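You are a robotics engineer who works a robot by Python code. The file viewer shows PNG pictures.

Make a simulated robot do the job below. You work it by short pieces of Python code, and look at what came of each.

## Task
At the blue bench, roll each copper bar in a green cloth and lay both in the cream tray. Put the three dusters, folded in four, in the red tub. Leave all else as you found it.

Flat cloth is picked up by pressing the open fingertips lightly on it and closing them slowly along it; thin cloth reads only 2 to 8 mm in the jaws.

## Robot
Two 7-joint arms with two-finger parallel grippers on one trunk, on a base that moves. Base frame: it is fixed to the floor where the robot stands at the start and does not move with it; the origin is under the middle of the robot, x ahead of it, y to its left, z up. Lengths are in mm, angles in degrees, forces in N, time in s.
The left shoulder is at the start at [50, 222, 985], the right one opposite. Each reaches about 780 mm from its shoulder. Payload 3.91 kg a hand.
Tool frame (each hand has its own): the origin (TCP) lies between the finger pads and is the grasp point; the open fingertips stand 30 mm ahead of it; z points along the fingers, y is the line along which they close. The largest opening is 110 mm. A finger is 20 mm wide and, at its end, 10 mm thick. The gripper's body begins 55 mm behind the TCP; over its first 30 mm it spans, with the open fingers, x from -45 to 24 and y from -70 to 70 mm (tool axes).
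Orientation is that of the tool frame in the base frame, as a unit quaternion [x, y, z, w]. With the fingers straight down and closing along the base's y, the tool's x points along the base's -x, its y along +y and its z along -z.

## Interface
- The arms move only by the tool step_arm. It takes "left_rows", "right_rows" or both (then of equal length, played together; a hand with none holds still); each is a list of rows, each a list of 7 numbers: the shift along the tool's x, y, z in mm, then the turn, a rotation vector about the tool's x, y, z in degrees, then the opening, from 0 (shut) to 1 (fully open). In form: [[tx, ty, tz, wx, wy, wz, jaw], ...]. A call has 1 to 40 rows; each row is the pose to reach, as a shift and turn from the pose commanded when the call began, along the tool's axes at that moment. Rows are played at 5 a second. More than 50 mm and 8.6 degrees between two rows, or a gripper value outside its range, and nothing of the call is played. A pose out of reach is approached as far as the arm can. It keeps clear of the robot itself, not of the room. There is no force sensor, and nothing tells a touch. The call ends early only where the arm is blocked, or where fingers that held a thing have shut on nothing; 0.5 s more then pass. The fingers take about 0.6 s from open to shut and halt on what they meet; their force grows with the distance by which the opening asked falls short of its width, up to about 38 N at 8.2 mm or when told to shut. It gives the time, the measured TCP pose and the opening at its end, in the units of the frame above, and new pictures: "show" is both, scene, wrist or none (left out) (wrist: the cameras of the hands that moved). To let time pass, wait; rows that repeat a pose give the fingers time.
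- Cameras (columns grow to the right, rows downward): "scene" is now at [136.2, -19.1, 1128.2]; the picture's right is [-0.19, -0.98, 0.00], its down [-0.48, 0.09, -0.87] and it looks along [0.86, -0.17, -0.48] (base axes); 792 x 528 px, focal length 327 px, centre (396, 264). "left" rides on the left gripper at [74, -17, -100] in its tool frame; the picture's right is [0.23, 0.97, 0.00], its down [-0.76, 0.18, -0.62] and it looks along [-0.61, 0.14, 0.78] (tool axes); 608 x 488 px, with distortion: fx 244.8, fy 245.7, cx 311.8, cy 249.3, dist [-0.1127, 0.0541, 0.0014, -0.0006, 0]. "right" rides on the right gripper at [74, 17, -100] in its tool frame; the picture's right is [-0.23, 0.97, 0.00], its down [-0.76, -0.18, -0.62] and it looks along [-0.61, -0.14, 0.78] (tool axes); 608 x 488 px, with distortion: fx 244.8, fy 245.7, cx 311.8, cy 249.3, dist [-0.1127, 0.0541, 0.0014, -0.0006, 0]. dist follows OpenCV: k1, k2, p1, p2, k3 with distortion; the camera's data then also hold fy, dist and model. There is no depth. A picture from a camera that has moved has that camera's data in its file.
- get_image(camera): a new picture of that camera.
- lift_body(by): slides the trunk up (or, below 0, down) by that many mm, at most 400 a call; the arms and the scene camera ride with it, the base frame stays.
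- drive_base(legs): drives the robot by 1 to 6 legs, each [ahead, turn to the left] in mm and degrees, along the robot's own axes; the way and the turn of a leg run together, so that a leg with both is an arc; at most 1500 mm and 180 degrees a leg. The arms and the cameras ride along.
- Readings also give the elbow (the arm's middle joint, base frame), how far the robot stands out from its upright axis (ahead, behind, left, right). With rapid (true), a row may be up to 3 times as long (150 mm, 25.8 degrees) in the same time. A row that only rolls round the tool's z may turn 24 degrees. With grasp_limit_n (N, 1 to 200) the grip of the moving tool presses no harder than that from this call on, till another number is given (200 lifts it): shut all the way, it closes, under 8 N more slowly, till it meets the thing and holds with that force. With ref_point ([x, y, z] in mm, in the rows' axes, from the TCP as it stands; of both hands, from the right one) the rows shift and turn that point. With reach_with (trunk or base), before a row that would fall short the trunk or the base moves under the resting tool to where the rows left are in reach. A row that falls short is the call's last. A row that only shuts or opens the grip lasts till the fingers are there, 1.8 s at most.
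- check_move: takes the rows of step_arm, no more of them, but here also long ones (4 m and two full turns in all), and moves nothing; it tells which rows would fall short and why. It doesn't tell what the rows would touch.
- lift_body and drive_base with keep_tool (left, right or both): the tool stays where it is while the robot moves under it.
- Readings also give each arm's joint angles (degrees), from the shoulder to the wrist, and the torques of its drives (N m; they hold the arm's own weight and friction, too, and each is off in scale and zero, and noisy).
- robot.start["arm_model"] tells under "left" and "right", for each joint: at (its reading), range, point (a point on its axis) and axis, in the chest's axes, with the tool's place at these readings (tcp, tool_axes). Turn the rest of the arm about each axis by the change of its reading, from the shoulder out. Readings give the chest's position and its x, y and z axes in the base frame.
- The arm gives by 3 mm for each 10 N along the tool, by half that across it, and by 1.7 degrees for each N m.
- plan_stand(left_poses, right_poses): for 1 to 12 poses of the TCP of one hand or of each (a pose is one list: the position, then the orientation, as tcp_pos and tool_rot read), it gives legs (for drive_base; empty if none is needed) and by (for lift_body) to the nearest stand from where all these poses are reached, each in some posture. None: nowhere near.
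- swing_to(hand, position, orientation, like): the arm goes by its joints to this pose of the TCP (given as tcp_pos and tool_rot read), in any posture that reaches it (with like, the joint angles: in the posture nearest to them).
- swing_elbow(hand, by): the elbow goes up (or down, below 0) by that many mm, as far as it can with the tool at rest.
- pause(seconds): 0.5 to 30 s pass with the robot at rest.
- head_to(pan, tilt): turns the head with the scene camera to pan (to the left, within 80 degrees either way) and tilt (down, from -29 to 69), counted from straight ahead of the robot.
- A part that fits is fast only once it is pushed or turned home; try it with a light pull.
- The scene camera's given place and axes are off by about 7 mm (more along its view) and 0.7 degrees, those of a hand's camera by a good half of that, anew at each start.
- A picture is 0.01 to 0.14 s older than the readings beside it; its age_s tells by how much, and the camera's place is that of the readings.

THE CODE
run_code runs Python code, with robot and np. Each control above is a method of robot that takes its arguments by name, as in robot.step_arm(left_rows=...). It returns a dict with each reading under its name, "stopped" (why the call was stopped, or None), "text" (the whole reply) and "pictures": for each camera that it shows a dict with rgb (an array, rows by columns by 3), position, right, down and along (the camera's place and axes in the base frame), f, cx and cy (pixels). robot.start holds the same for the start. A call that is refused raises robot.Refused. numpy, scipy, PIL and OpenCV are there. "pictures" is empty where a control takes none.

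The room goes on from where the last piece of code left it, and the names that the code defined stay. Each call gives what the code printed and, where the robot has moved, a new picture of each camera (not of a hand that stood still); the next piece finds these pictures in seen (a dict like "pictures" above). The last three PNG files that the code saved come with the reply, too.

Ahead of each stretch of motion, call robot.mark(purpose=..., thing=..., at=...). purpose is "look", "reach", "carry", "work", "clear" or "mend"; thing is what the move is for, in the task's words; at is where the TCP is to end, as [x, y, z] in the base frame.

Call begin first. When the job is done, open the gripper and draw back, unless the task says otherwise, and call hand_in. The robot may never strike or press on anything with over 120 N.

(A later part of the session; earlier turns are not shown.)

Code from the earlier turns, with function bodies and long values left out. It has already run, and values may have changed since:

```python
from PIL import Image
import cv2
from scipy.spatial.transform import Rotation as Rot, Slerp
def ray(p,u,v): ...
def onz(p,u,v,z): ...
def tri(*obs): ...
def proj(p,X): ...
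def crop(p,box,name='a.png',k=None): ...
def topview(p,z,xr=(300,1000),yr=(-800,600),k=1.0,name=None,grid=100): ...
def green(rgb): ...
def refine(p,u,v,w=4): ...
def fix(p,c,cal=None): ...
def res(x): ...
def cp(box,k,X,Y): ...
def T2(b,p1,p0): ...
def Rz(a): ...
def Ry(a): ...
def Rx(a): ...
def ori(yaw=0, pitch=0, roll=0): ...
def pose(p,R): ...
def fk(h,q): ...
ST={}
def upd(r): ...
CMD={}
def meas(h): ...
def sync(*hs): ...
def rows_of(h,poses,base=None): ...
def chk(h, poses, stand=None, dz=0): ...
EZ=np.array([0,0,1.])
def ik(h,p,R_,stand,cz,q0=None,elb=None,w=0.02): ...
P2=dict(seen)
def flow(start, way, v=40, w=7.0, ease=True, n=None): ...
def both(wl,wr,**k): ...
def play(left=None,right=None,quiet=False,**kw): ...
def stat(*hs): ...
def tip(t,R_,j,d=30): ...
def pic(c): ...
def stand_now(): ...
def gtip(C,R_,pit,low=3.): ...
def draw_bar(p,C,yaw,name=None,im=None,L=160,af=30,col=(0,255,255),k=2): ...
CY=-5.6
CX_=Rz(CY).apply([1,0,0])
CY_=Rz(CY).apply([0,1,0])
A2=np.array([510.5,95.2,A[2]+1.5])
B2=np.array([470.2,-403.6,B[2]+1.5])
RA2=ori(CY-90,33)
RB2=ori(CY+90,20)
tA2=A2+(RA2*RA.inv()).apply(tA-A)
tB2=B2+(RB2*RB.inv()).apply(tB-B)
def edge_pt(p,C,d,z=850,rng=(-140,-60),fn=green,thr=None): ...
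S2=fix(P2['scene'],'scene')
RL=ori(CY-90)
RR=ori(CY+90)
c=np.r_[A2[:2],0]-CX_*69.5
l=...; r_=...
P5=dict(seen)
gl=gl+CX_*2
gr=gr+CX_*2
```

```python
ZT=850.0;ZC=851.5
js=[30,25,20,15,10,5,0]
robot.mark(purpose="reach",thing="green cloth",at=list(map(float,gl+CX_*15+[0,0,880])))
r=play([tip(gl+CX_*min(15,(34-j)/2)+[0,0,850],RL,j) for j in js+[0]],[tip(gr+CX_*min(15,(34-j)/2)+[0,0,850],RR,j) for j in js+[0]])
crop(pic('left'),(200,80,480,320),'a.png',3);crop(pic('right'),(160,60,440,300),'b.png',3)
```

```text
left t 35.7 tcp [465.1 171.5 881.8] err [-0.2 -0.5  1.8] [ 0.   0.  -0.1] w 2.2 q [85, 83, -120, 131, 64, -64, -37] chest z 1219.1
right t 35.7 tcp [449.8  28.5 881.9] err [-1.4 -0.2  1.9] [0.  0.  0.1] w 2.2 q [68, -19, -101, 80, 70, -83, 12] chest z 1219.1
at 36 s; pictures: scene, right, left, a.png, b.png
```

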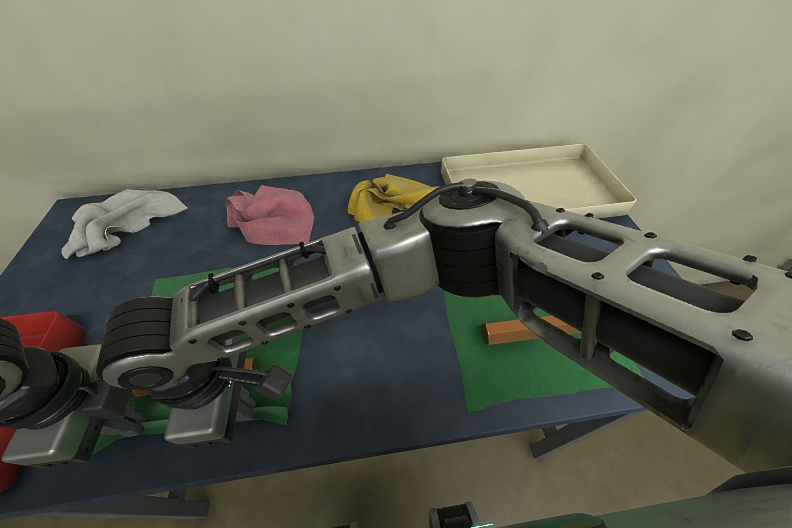

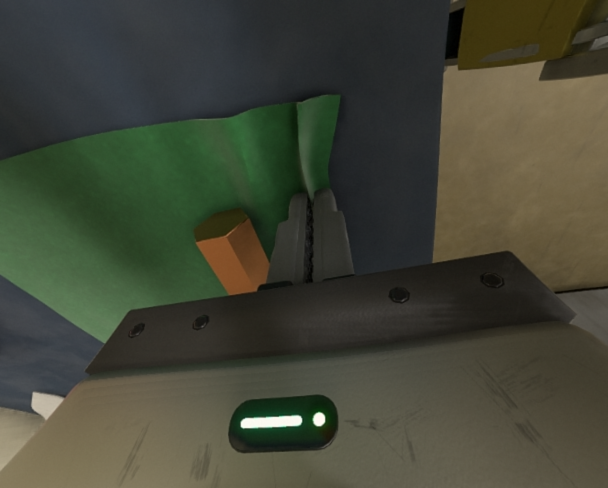

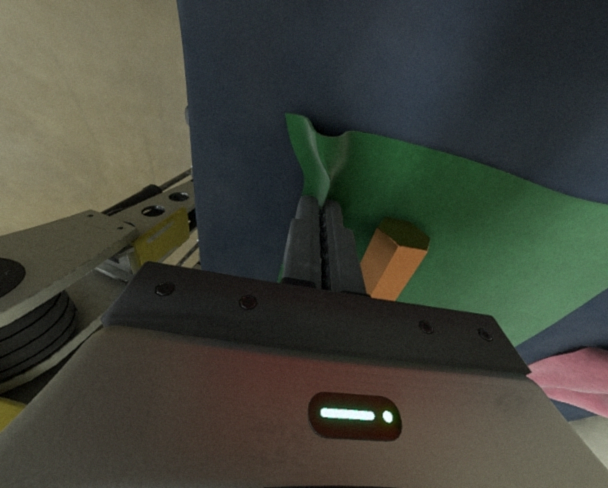

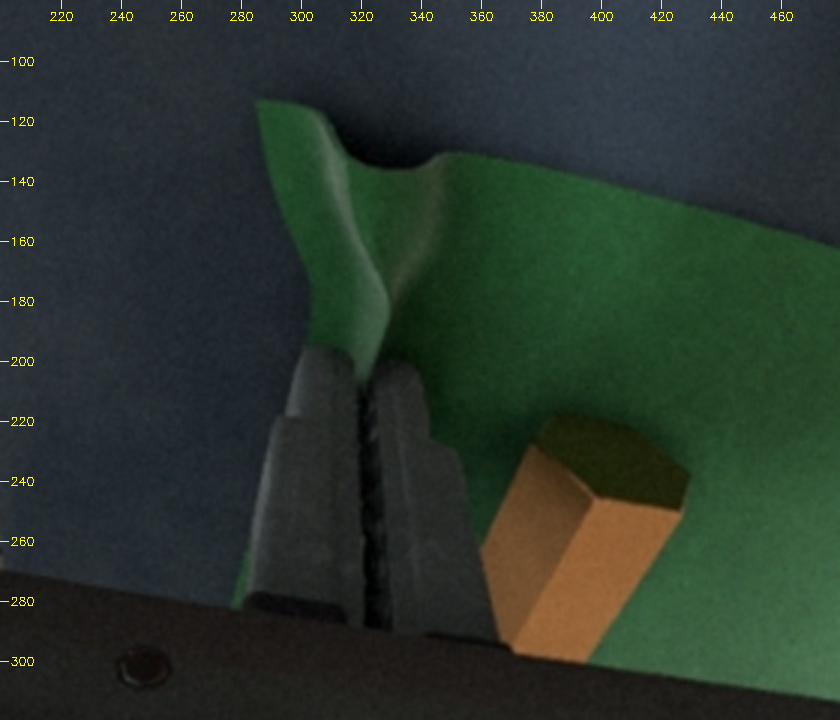

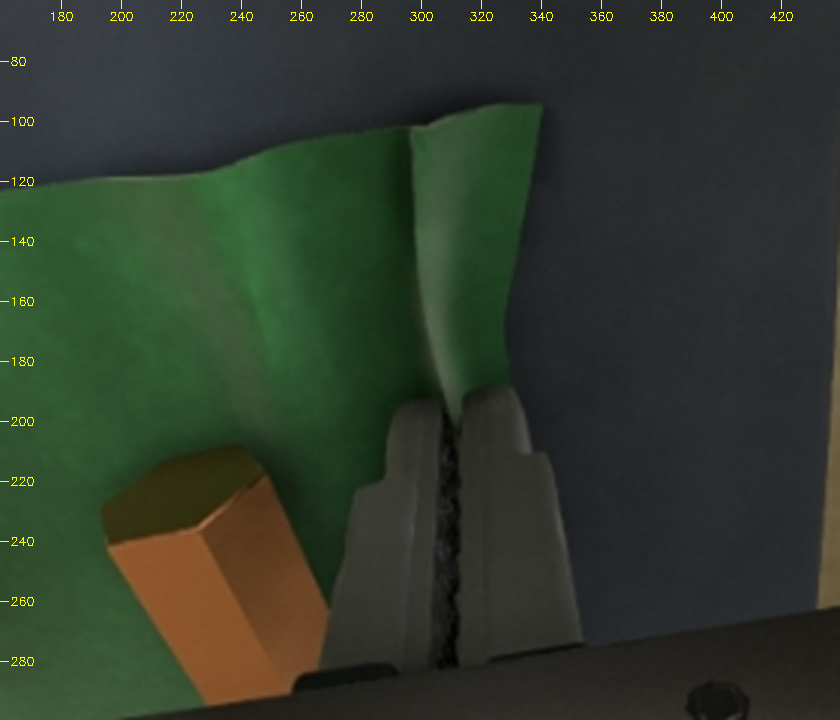

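```python
def tl(phi,R_): return Rot.from_rotvec(CY_*np.radians(phi))*R_
def fp(C,o,x,z,phi,R_,j): return tip(np.r_[C[:2],ZC]+CY_*o+CX_*x+EZ*z,tl(phi,R_),j)
arc=[(-50,10,3),(-44,23,9),(-35,33,16),(-24,39,24),(-13,41,32),(-3,41,38)]
l=[fp(A2,72,x,z,ph,RL,0) for x,z,ph in arc];r_=[fp(A2,-72,x,z,ph,RR,0) for x,z,ph in arc]
l,r_=both(l,r_,v=20,w=6)
print(len(l),robot.check_move(left_rows=rows_of('left',l),right_rows=rows_of('right',r_))['text'])
robot.mark(purpose="work",thing="green cloth",at=list(map(float,l[-1][0])))
r=play(l,r_)
crop(pic('left'),(160,40,480,320),'a.png',3);crop(pic('right'),(140,40,460,320),'b.png',3)
```

```text
9 right hand would fall short: row 8, 9 (row 8: joint 2 at its end (1 is at the shoulder); short by 10.0 mm and 5.0 degrees; no clear posture reaches the last pose from here; it does with the base 100.0 mm ahead and 0.0 to the left; it does with the tool turned by [7.0, -11.0, -7.0] degrees about the base axes; with reach_with the robot looks for a place from which the rows are in reach)
STOP time_s: 37.8
left_tcp_pos: [529.4, 164.8, 917.5]
left_tool_rot: [0.704, 0.639, -0.21, -0.23]
left_gripper_width: 2.2
left_joint angles: [88.7, 55.9, -116.9, 93.2, 108.7, -92.1, -57.5]
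left_joint torques: [9.63, 0.26, 4.26, -0.17, 0.15, -0.78, 0.12]
left_elbow: [442.0, 313.0, 1206.0]
right_tcp_pos: [504.9, 22.4, 918.8]
right_tool_rot: [-0.647, 0.713, 0.2, -0.183]
right_gripper_width: 2.2
right_joint angles: [68.9, -23.6, -89.1, 43.9, 99.0, -94.3, -21.5]
right_joint torques: [10.76, -4.03, 3.85, 1.37, 0.36, -0.48, 0.02]
right_elbow: [461.0, -234.0, 1124.0]
right hand out of reach, approached as far as the arm can: row 8 (row 8: joint 2 at its end (1 is at the shoulder); short by 10.0 mm and 5.0 degrees)
left joints allow a turn about the tool's z of: [110.0, -230.0]
right joints allow a turn about the tool's z of: [190.0, -150.0]
trunk travel left (down, up): [-461.0, 21.0]
robot x, y, heading: [168.6, -125.7, -4.9]
stands out: [500.0, 290.0, 530.0, 290.0]
chest position: [172.0, -124.2, 1219.3]
chest axes: [[0.9964, -0.0851, 0.0002], [0.0851, 0.9964, -0.0001], [-0.0002, 0.0001, 1.0]]
head pan, tilt: [-8.0, 52.0]
Traceback (most recent call last):
  File "code21", line 9, in <module>
    r=play(l,r_)
  File "code12", line 46, in play
    print('STOP',r['text']);sync(*H);raise RuntimeError('stopped')
                                     ^^^^^^^^^^^^^^^^^^^^^^^^^^^^^
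RuntimeError: stopped
at 38 s; pictures: scene, right, left
```

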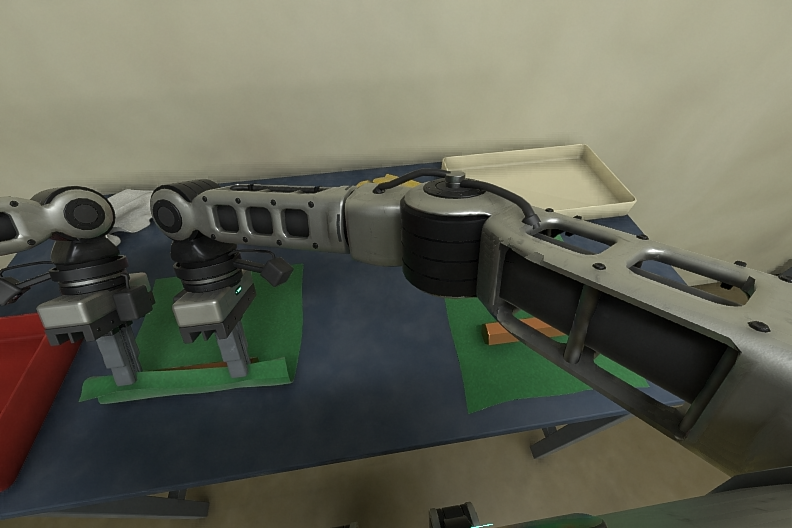

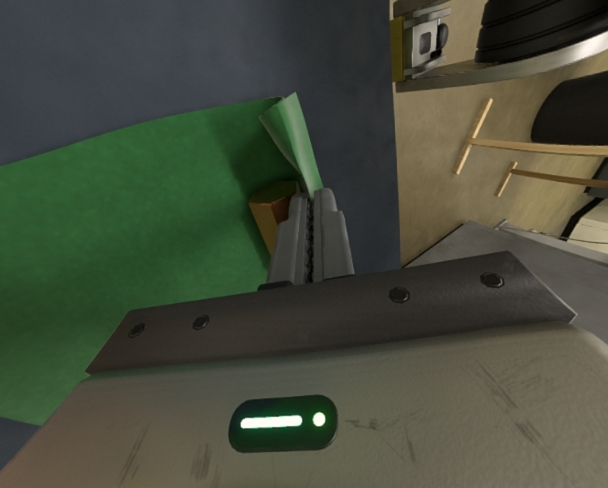

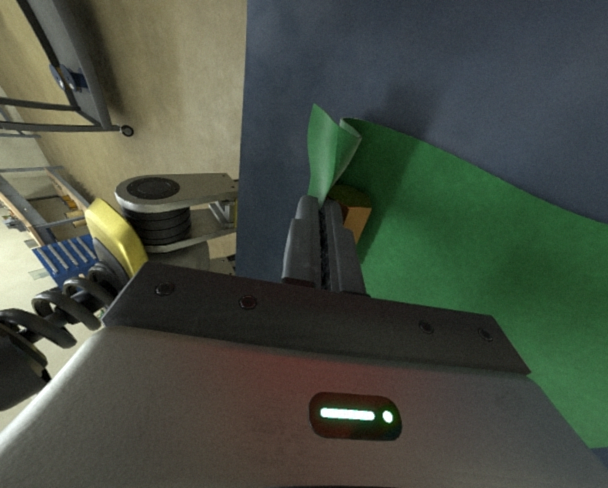

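```python
_play=play
def play(left=None,right=None,check=True,**kw):
    if check:
        H={h:list(x) for h,x in(('left',left),('right',right)) if x};n=max(map(len,H.values()))
        for h in H: H[h]+=[H[h][-1]]*(n-len(H[h]))
        idx=np.unique(np.linspace(0,n-1,min(n,40)).round().astype(int))
        t=robot.check_move(**{h+'_rows':rows_of(h,[H[h][i] for i in idx]) for h in H})['text']
        if 'every row is in reach' not in t: raise RuntimeError('not played: '+t)
    return _play(left,right,**kw)
arc=[(10,42,30,8),(25,41,26,14),(38,38,24,18),(53,37,22,22),(65,31,20,24),(71,21,20,24)]
l=[fp(A2,72,x,z,ph,ori(CY-90,pi*.4),0) for x,z,ph,pi in arc];r_=[fp(A2,-72,x,z+pi*.1,ph,ori(CY+90,pi),0) for x,z,ph,pi in arc]
l,r_=both(l,r_,v=10,w=6)
print(len(l))
robot.mark(purpose="work",thing="green cloth",at=list(map(float,l[-1][0])))
r=play(l,r_)
crop(pic('left'),(160,40,480,320),'a.png',3);crop(pic('right'),(140,40,460,320),'b.png',3);crop(pic('scene'),(40,240,340,460),'c.png',4)
```

```text
11
left t 40.8 tcp [599.3 163.2 900.5] err [ 0.6 -0.7  0.2] [-0.1  0.1 -0.1] w 2.2 q [85, 57, -111, 85, 108, -79, -66] chest z 1219.6
right t 40.8 tcp [581.9   4.6 900.5] err [-0.4  1.  -0.2] [0.4 0.4 0.1] w 2.2 q [65, -7, -84, 57, 94, -71, -27] chest z 1219.6
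at 41 s; pictures: scene, right, left, a.png, b.png, c.png
```

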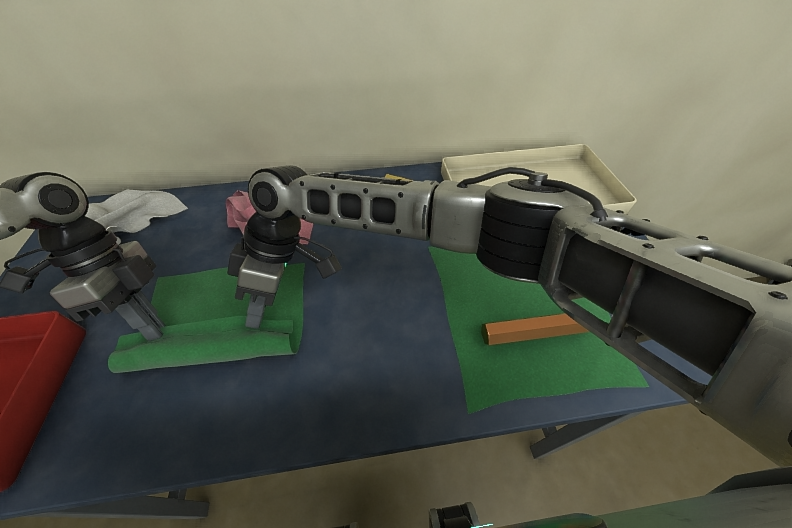

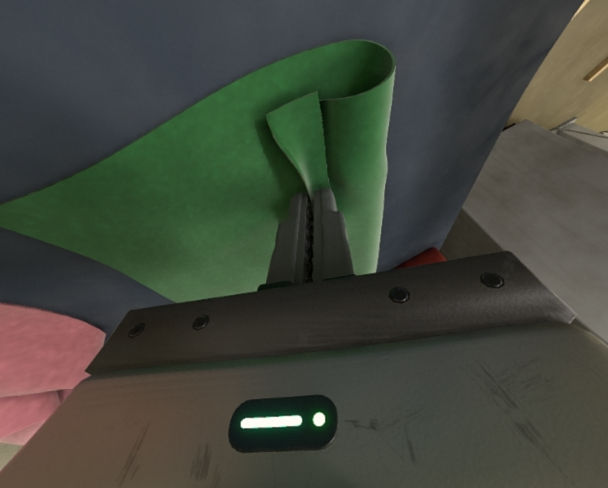

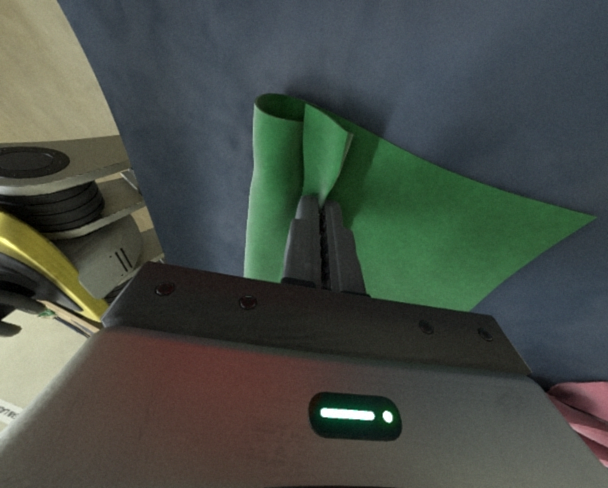

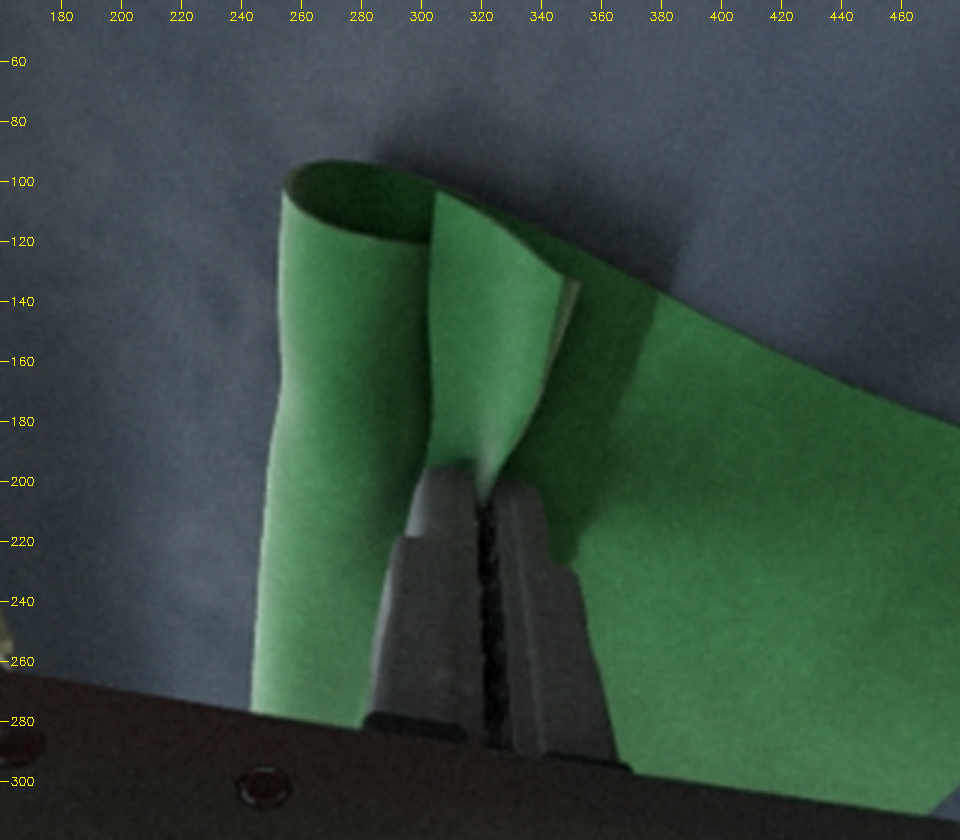

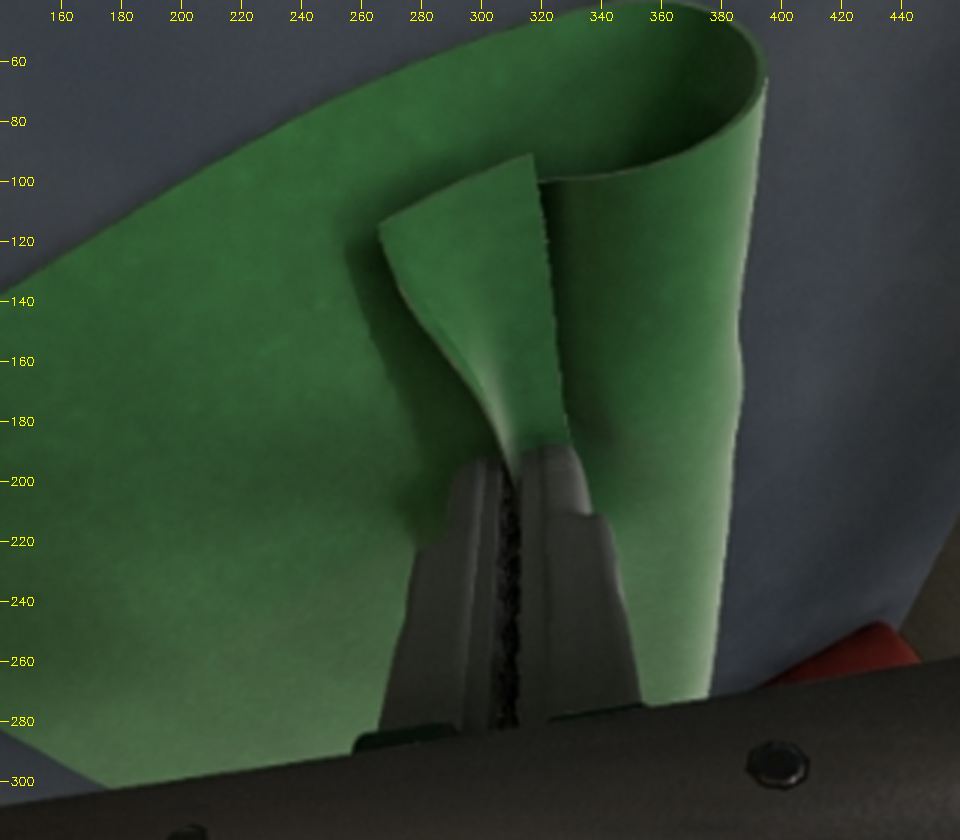

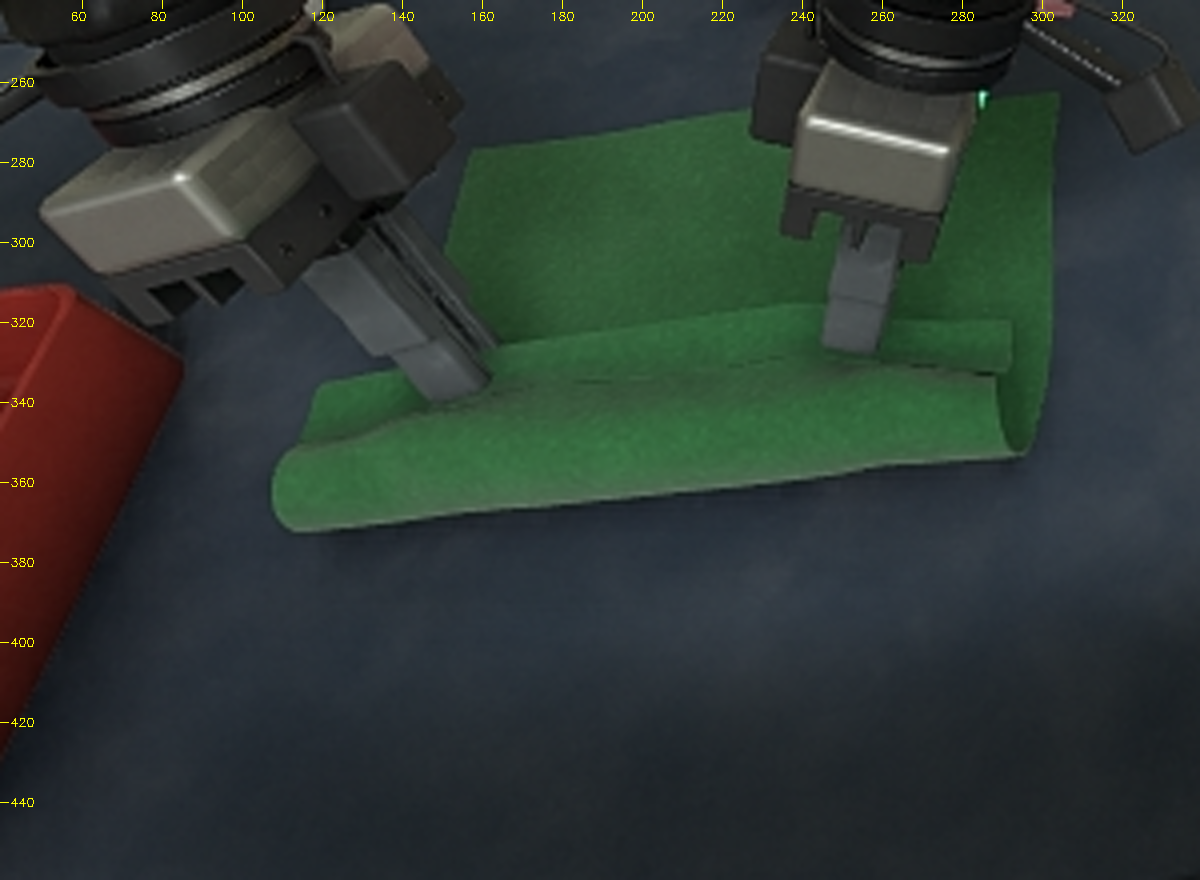

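```python
def loc(X,C): 
    d=np.array(X)-np.r_[C[:2],ZC];return np.array([d@CX_,d@CY_,d[2]])
def roll_rear(p,C,offs=(-60,-30,0,30,60),xr=(-60,260),zc=15.5):
    # first green met when scanning forward at the height of the bar's axis
    out=[]
    for o in offs:
        s=np.arange(*xr,.25);X=np.array([np.r_[C[:2],ZC+zc]+CY_*o+CX_*t for t in s]);uv=proj(p,X).astype(np.float32)
        g=cv2.remap(green(p['rgb']),uv[:,0][None],uv[:,1][None],cv2.INTER_LINEAR)[0]
        out.append(float(s[np.argmax(g>.17)]))
    return out
S=pic('scene');Lp=pic('left');Rp=pic('right')
print(loc(S['position'],A2),roll_rear(S,A2))
print(loc(Lp['position'],A2),[loc(onz(Lp,u,v,ZC+22),A2) for u,v in[(253,175),(249,200),(245,260)]])
print(loc(Rp['position'],A2),[loc(onz(Rp,u,v,ZC+22),A2) for u,v in[(386,170),(382,210),(377,265)]])
print('far corners',loc(onz(S,157,276.5,ZC),A2),loc(onz(S,303.5,262.5,ZC),A2))
```

```text
[-197.2 -262.5  473.8] [16.0, 16.5, 17.5, 18.5, 19.75]
[ 95.8 168.6 138.5] [array([28.4, 80.3, 22. ]), array([26.4, 59.6, 22. ]), array([24.9, -8.4, 22. ])]
[  85.2 -187.   114.6] [array([ 16.4, -66.3,  22. ]), array([ 17.6, -23.2,  22. ]), array([19.2, 87.1, 22. ])]
far corners [201.2 125.1   0. ] [ 197.6 -136.     0. ]
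at 41 s; pictures: none, as the robot has not moved
```

```python
def toolcam(h,cal=None):
    p=robot.start['pictures'][h];t=np.array(robot.start[h+'_tcp_pos']);Ri=Rot.from_quat(robot.start[h+'_tool_rot']).inv()
    sgn=-1 if h=='left' else 1
    q=dict(p);q['position']=np.array([74,17*sgn,-100.])
    for k in('right','down','along'): q[k]=Ri.apply(p[k])
    return fix(q,h,cal)
def fing(h,rgb,w,name,box=(190,150,460,320),k=5):
    im=cv2.resize(np.clip(rgb[box[1]:box[3],box[0]:box[2]].astype(float)*1.8,0,255).astype(np.uint8),None,fx=k,fy=k,interpolation=cv2.INTER_CUBIC)
    for cal,col in((np.zeros(6),(255,0,0)),(None,(0,255,255))):
        p=toolcam(h,cal)
        for s in(-1,1):
            V=[(10,s*w/2,-30),(10,s*w/2,30),(10,s*(w/2+10),30),(10,s*(w/2+10),10)]
            cv2.polylines(im,[((proj(p,V)-box[:2]+.5)*k).astype(np.int32)],False,col,1)
    Image.fromarray(im).save(name)
fing('left',P5['left']['rgb'],34.6,'a.png');fing('right',P5['right']['rgb'],35.6,'b.png')
```

```text
at 41 s; pictures: a.png, b.png
```

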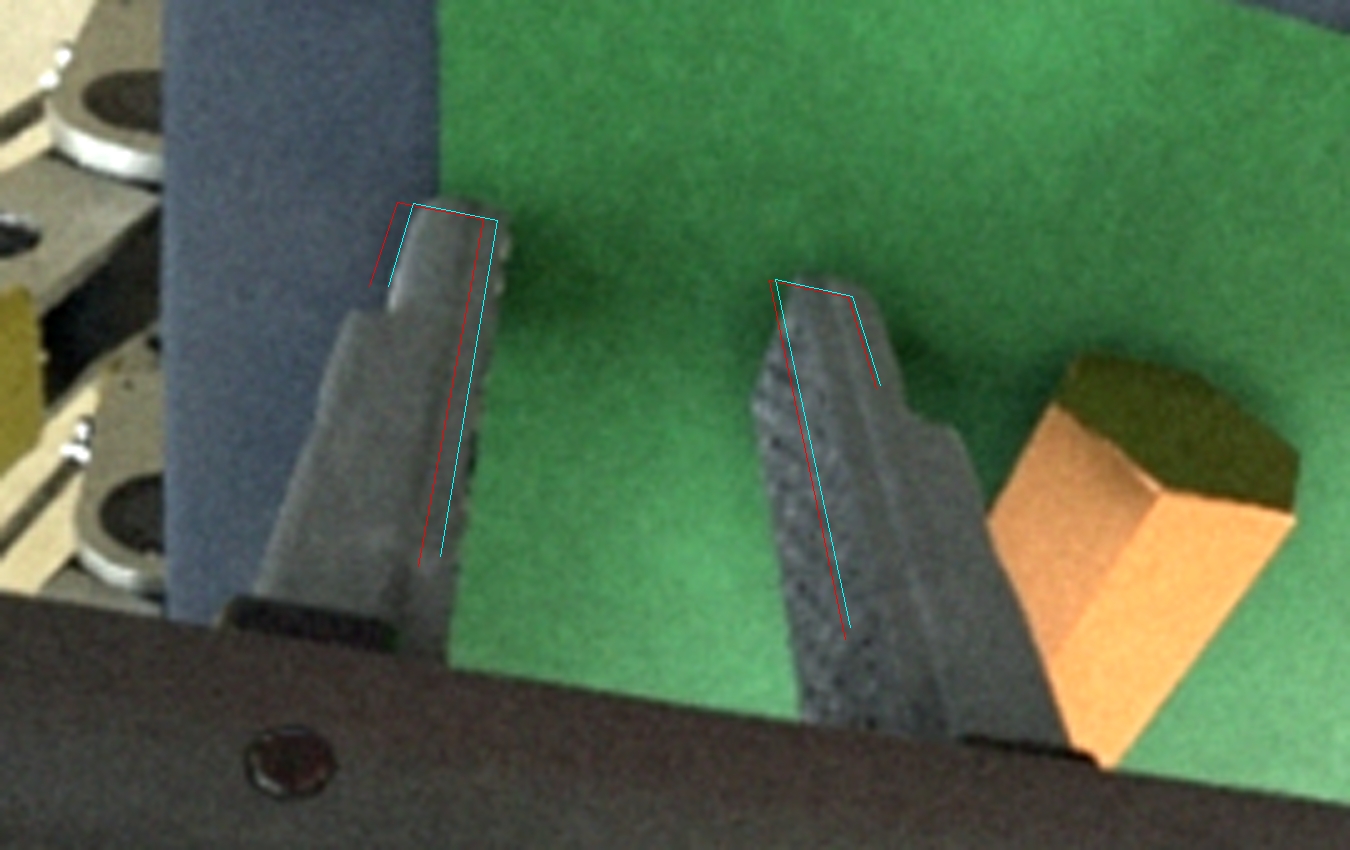

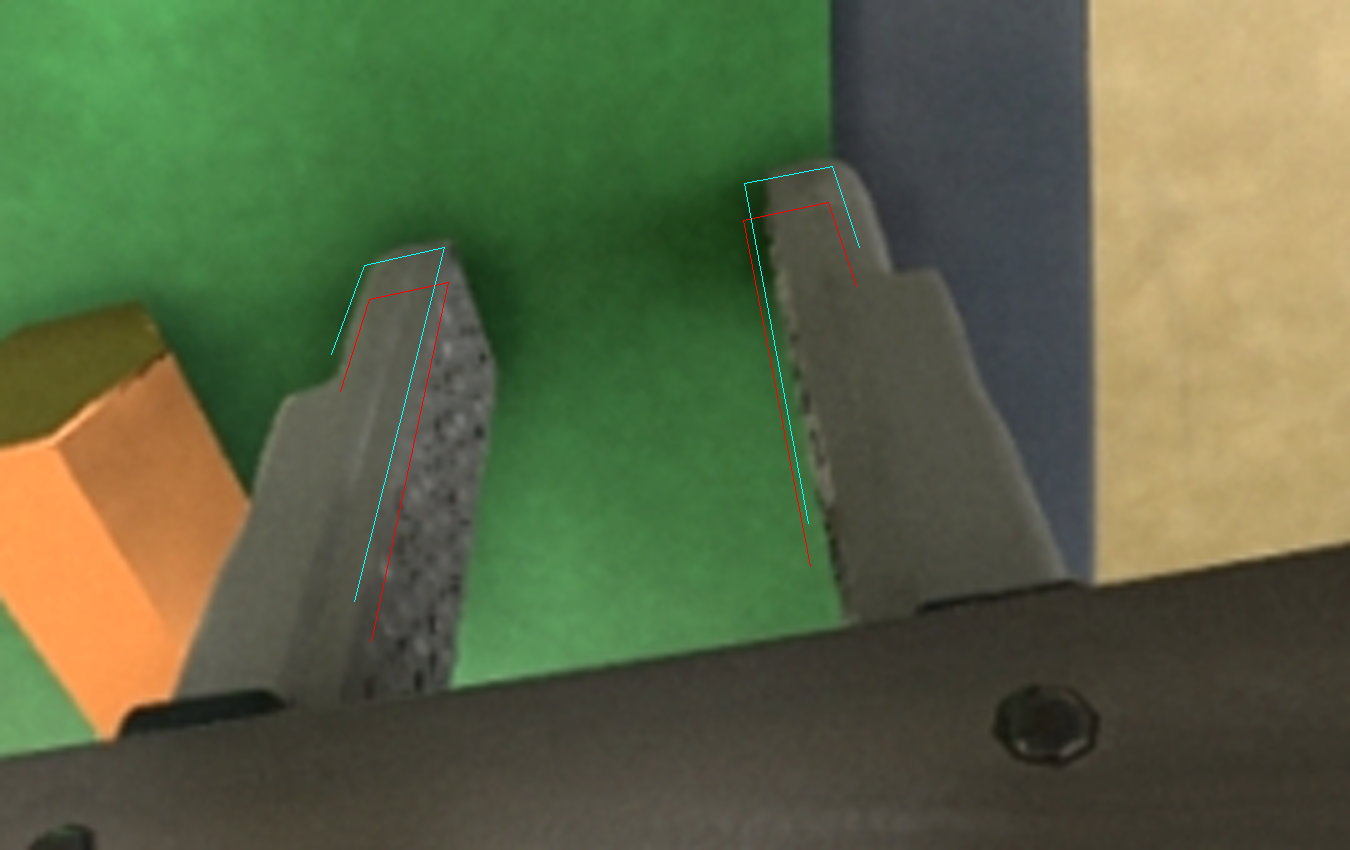

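```python
robot.mark(purpose="clear",thing="green cloth",at=list(map(float,CMD['left'][0]+[0,0,60])))
l=[fp(A2,72,75,19,20,ori(CY-90,10),12),fp(A2,72,80,19,20,ori(CY-90,10),22),fp(A2,72,85,20,20,ori(CY-90,10),26)]
r_=[fp(A2,-72,75,21,20,ori(CY+90,24),12),fp(A2,-72,80,21,20,ori(CY+90,24),22),fp(A2,-72,85,22,20,ori(CY+90,24),26)]
l+=flow(l[-1],[fp(A2,72,98,50,18,ori(CY-90,10),30),fp(A2,20,85,85,10,ori(CY-90,10),34)],v=30)
r_+=flow(r_[-1],[fp(A2,-72,98,52,18,ori(CY+90,22),30),fp(A2,-150,85,85,10,ori(CY+90,15),34)],v=30)
r=play(l,r_)
crop(pic('scene'),(40,240,340,460),'c.png',4)
```

```text
left t 43.2 tcp [602.6 111.9 964.8] err [-0.1  0.4 -0.8] [ 0.2  0.2 -0.3] w 33.1 q [94, 59, -108, 100, 104, -77, -53] chest z 1219.4
right t 43.2 tcp [585.  -71.2 963.7] err [ 0.3 -0.6 -1.3] [0.1 0.1 0. ] w 33.1 q [76, 6, -86, 80, 90, -78, -16] chest z 1219.4
at 43 s; pictures: scene, right, left, c.png
```

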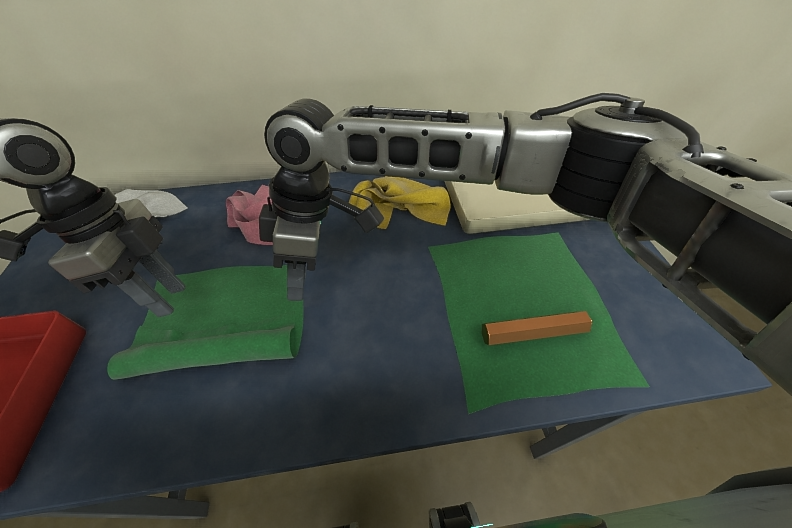

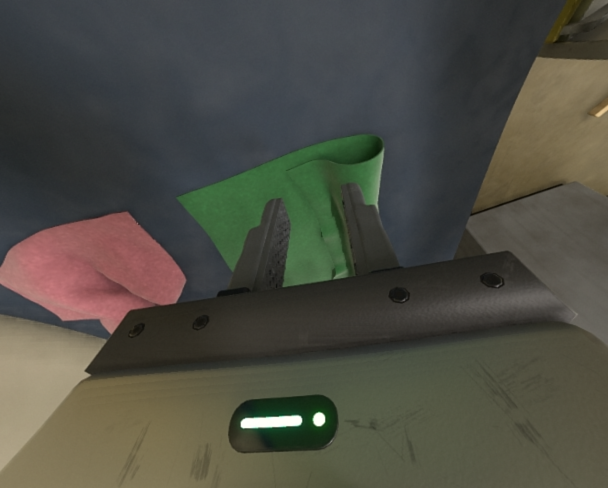

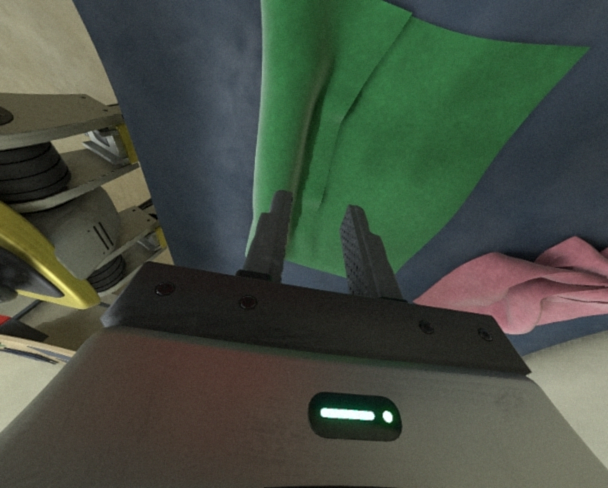

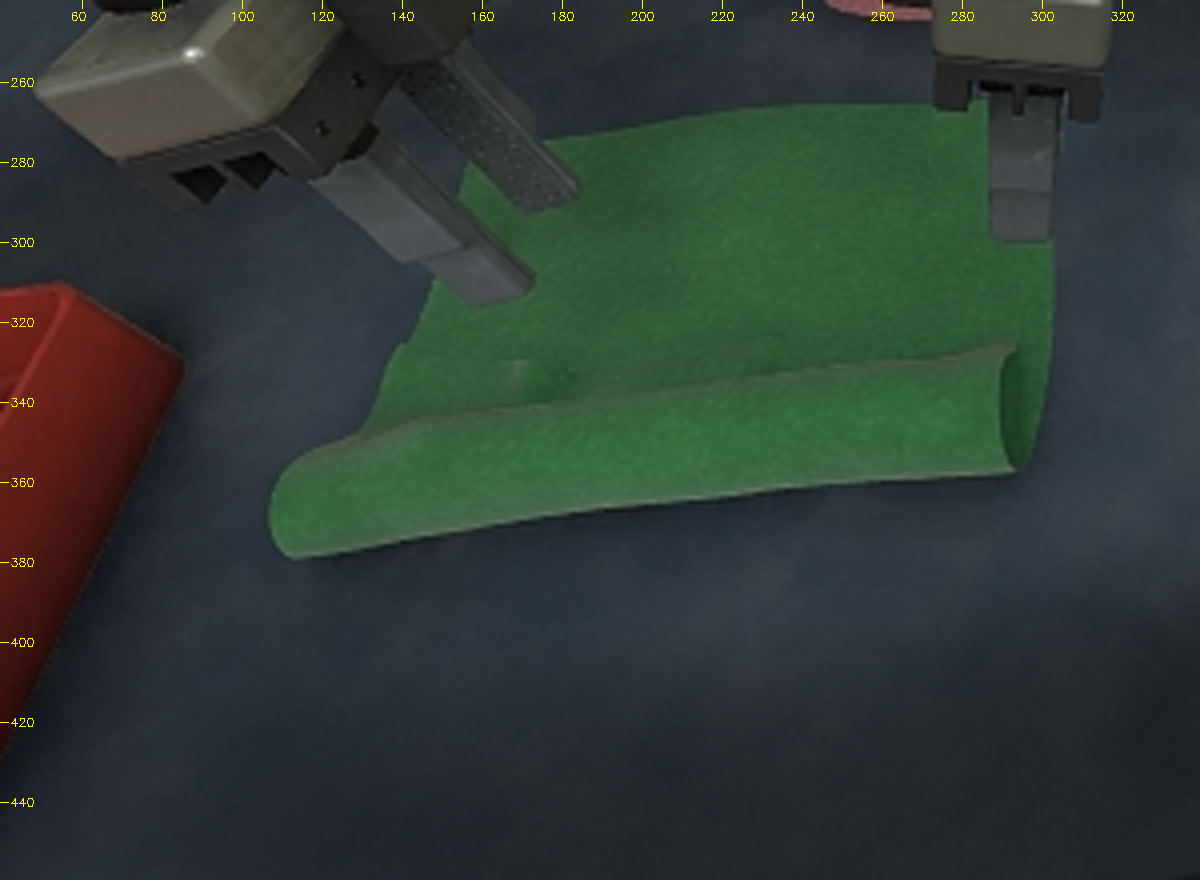

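```python
S=pic('scene');print('left roll rear',roll_rear(S,A2))
print('bar B ends',loc(onz(S,486,324,881.5),B2),loc(onz(S,590,313,881.5),B2))
x0_=-67.5
l,r_=both([fp(B2,260,20,80,0,ori(CY-90,8),34),fp(B2,72,x0_,45,0,RL,34),fp(B2,72,x0_,-1.5,0,RL,34)],
          [fp(B2,90,20,80,0,ori(CY+90,8),34),fp(B2,-72,x0_,45,0,RR,34),fp(B2,-72,x0_,-1.5,0,RR,34)],v=38)
robot.mark(purpose="reach",thing="green cloth",at=list(map(float,l[-1][0])))
r=play(l,r_)
```

```text
left roll rear [12.25, 12.0, 13.75, 14.25, 12.5]
bar B ends [ 7.1 79.  30. ] [  4.  -83.7  30. ]
left t 46.8 tcp [ 408.9 -324.5  881.6] err [-1.1  0.9  1.6] [ 0.1  0.1 -0.1] w 33.1 q [75, -22, -107, 80, 78, -77, 14] chest z 1219.7
right t 46.8 tcp [ 394.9 -468.9  881.6] err [-1.1 -0.2  1.6] [-0.1  0.2 -0.1] w 33.1 q [64, 87, -100, 133, 62, -66, -37] chest z 1219.7
at 47 s; pictures: scene, right, left
```

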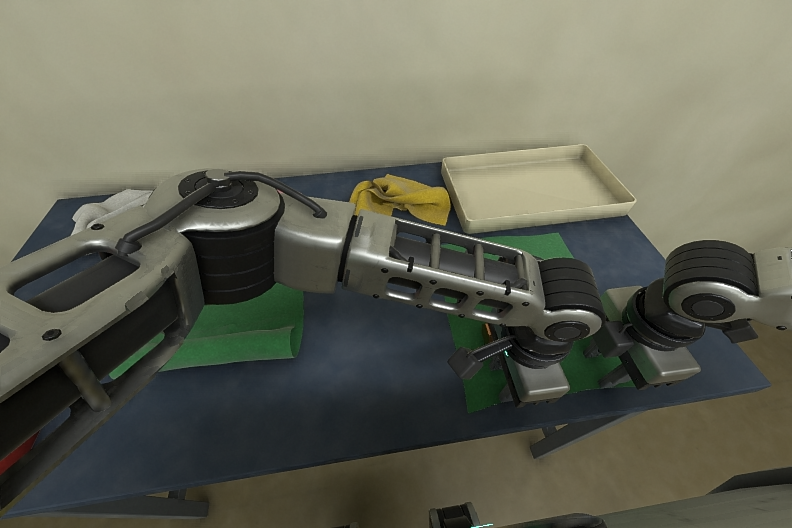

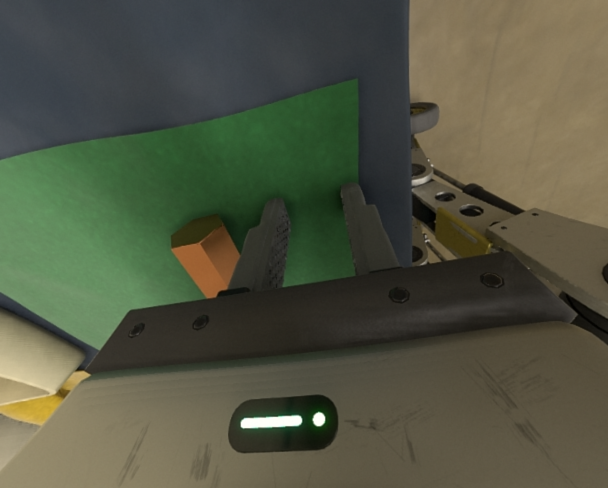

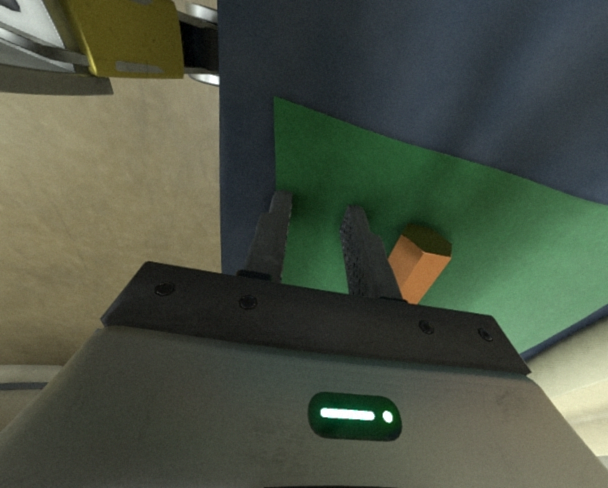

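```python
js=[30,25,20,15,10,5,0,0]
robot.mark(purpose="reach",thing="green cloth",at=list(map(float,fp(B2,72,-52.5,0,0,RL,0)[0])))
r=play([fp(B2,72,x0_+min(15,(34-j)/2),-1.5,0,RL,j) for j in js],[fp(B2,-72,x0_+min(15,(34-j)/2),-1.5,0,RR,j) for j in js])
assert 1<ST['left_gripper_width']<6 and 1<ST['right_gripper_width']<6
arc=[(-50,10,1,3),(-44,23,4,7),(-35,33,9,11),(-24,39,14,15),(-13,41,18,18),(-3,41,21,21),(10,42,22,22),(25,41,22,23),(38,38,22,24),(53,37,21,24),(65,31,20,24),(71,21,20,24)]
l=[fp(B2,72,x,z+pi*.1,ph,ori(CY-90,pi),0) for x,z,ph,pi in arc];r_=[fp(B2,-72,x,z,ph,ori(CY+90,pi*.4),0) for x,z,ph,pi in arc]
l,r_=both(l,r_,v=13,w=6)
robot.mark(purpose="work",thing="green cloth",at=list(map(float,l[-1][0])))
r=play(l,r_)
```

```text
left t 48.7 tcp [ 422.7 -326.2  881.6] err [-2.3  0.6  1.6] [-0.1  0.4  0. ] w 2.2 q [75, -21, -107, 78, 78, -76, 11] chest z 1219.3
right t 48.7 tcp [ 409.2 -469.7  881.6] err [-1.7  0.4  1.6] [ 0.1  0.4 -0.2] w 2.2 q [64, 85, -99, 130, 65, -66, -38] chest z 1219.3
left t 52.1 tcp [ 557.8 -328.2  899.8] err [-0.6 -0.6 -0.9] [-0.3  0.2 -0.2] w 2.2 q [67, -10, -86, 52, 97, -71, -31] chest z 1220.1
right t 52.1 tcp [ 543.1 -487.3  899.4] err [-0.3  0.9 -0.9] [ 0.5  0.5 -0.2] w 2.2 q [72, 59, -92, 84, 101, -86, -65] chest z 1220.1
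at 52 s; pictures: scene, right, left
```

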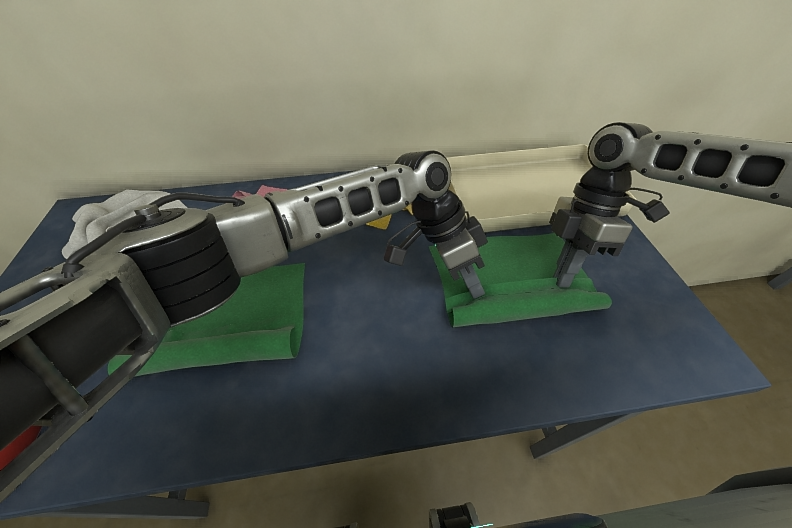

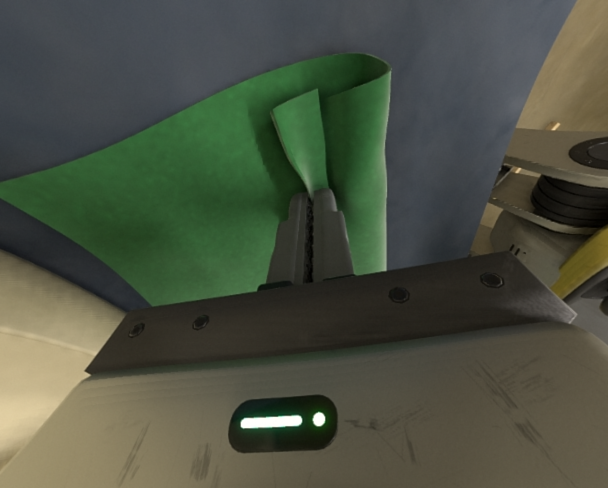

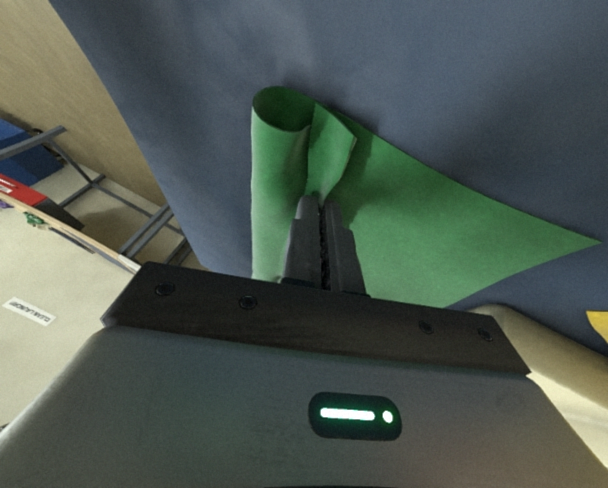

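```python
S=pic('scene');print('right roll rear taut',roll_rear(S,B2),loc(S['position'],B2))
def sp(C,R_,cx,cz,phi,d,w,off=0,o=0):
    a=np.radians(phi);x=cx-np.sin(a)*d+np.cos(a)*off;z=cz-np.cos(a)*d-np.sin(a)*off
    return fp(C,o,x,z,phi,R_,w)
robot.mark(purpose="clear",thing="green cloth",at=list(map(float,CMD['right'][0]+[0,0,60])))
l=[fp(B2,72,x,z+2,20,ori(CY-90,24),j) for x,z,j in[(75,19,12),(80,19,22),(85,20,26)]]
r_=[fp(B2,-72,x,z,20,ori(CY+90,10),j) for x,z,j in[(75,19,12),(80,19,22),(85,20,26)]]
l+=flow(l[-1],[fp(B2,72,98,52,18,ori(CY-90,22),30)],v=25,ease=False)
r_+=flow(r_[-1],[fp(B2,-72,98,50,18,ori(CY+90,10),30)],v=25,ease=False)
r=play(l,r_,quiet=True)
XA,XB=38.,38.
l,r_=both([fp(A2,-250,60,95,-5,ori(CY-90,12),50),sp(A2,RL,XA,15.5,-30,-45,56)],[fp(B2,-35,60,80,-5,ori(CY+90,5),50),sp(B2,RR,XB,15.5,-30,-45,56)])
robot.mark(purpose="reach",thing="copper bars in the green cloths",at=list(map(float,l[-1][0])))
r=play(l,r_)
S=pic('scene');print(roll_rear(S,A2),roll_rear(S,B2))
```

```text
right roll rear taut [17.0, 16.5, 16.25, 16.25, 15.25] [-205.8  238.2  474.3]
Traceback (most recent call last):
  File "code28", line 15, in <module>
    r=play(l,r_)
  File "code22", line 9, in play
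    if 'every row is in reach' not in t: raise RuntimeError('not played: '+t)
                                         ^^^^^^^^^^^^^^^^^^^^^^^^^^^^^^^^^^^^
RuntimeError: not played: left hand would fall short: row 13, 14 (row 13: joint 4 at its end (1 is at the shoulder); short by 26.0 mm and 3.0 degrees; the last pose is in reach with the trunk moved by -300.0 mm; with reach_with the robot looks for a place from which the rows are in reach)
at 54 s; pictures: scene, right, left
```

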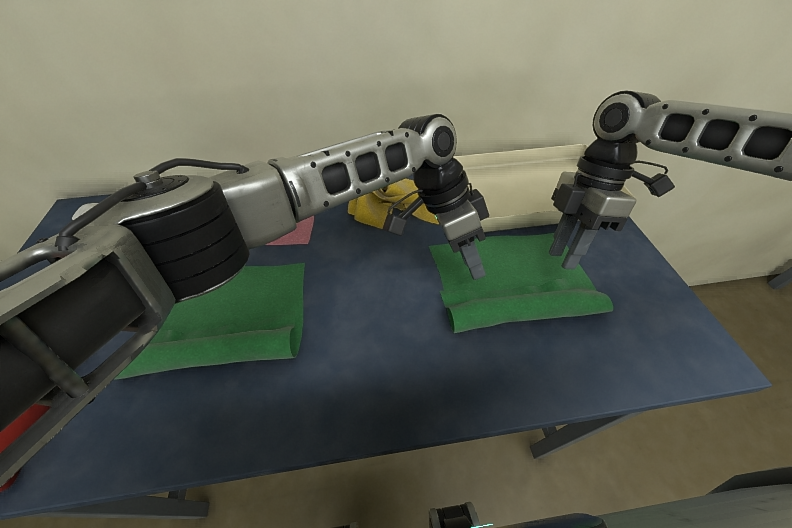

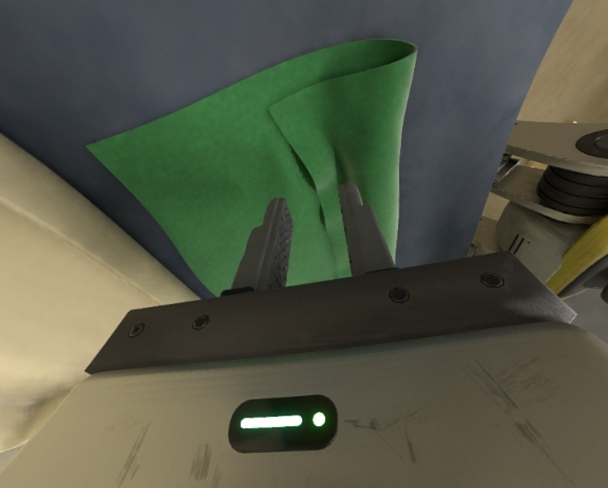

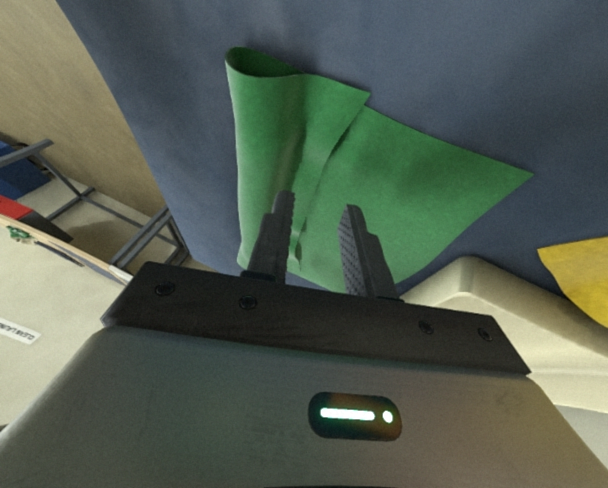

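```python
XA,XB=38.,37.
l,r_=both([fp(A2,-250,70,85,0,ori(CY-90,12),50),fp(A2,-20,45,55,-15,ori(CY-90,2),56),sp(A2,RL,XA,15.5,-30,-22,58)],[fp(B2,-35,65,62,-5,ori(CY+90,5),50),sp(B2,RR,XB,15.5,-22,-34,58),sp(B2,RR,XB,15.5,-30,-22,58)])
robot.mark(purpose="reach",thing="copper bars in the green cloths",at=list(map(float,l[-1][0])))
r=play(l,r_)
S=pic('scene');print(roll_rear(S,A2),roll_rear(S,B2))
```

```text
left t 57.0 tcp [522.1  94.9 911.4] err [-0.3  0.9 -0.6] [ 0.   0.2 -0.4] w 57.2 q [70, 74, -109, 140, 24, -65, -6] chest z 1219.4
right t 57.0 tcp [ 479.7 -405.1  910. ] err [-1.4 -0.4 -2. ] [-0.1  0.3 -0.1] w 57.2 q [62, 75, -101, 140, 24, -66, -7] chest z 1219.4
[12.5, 11.5, 14.25, 49.25, 91.5] [78.75, 48.25, 11.25, 14.0, 12.25]
at 57 s; pictures: scene, right, left
```

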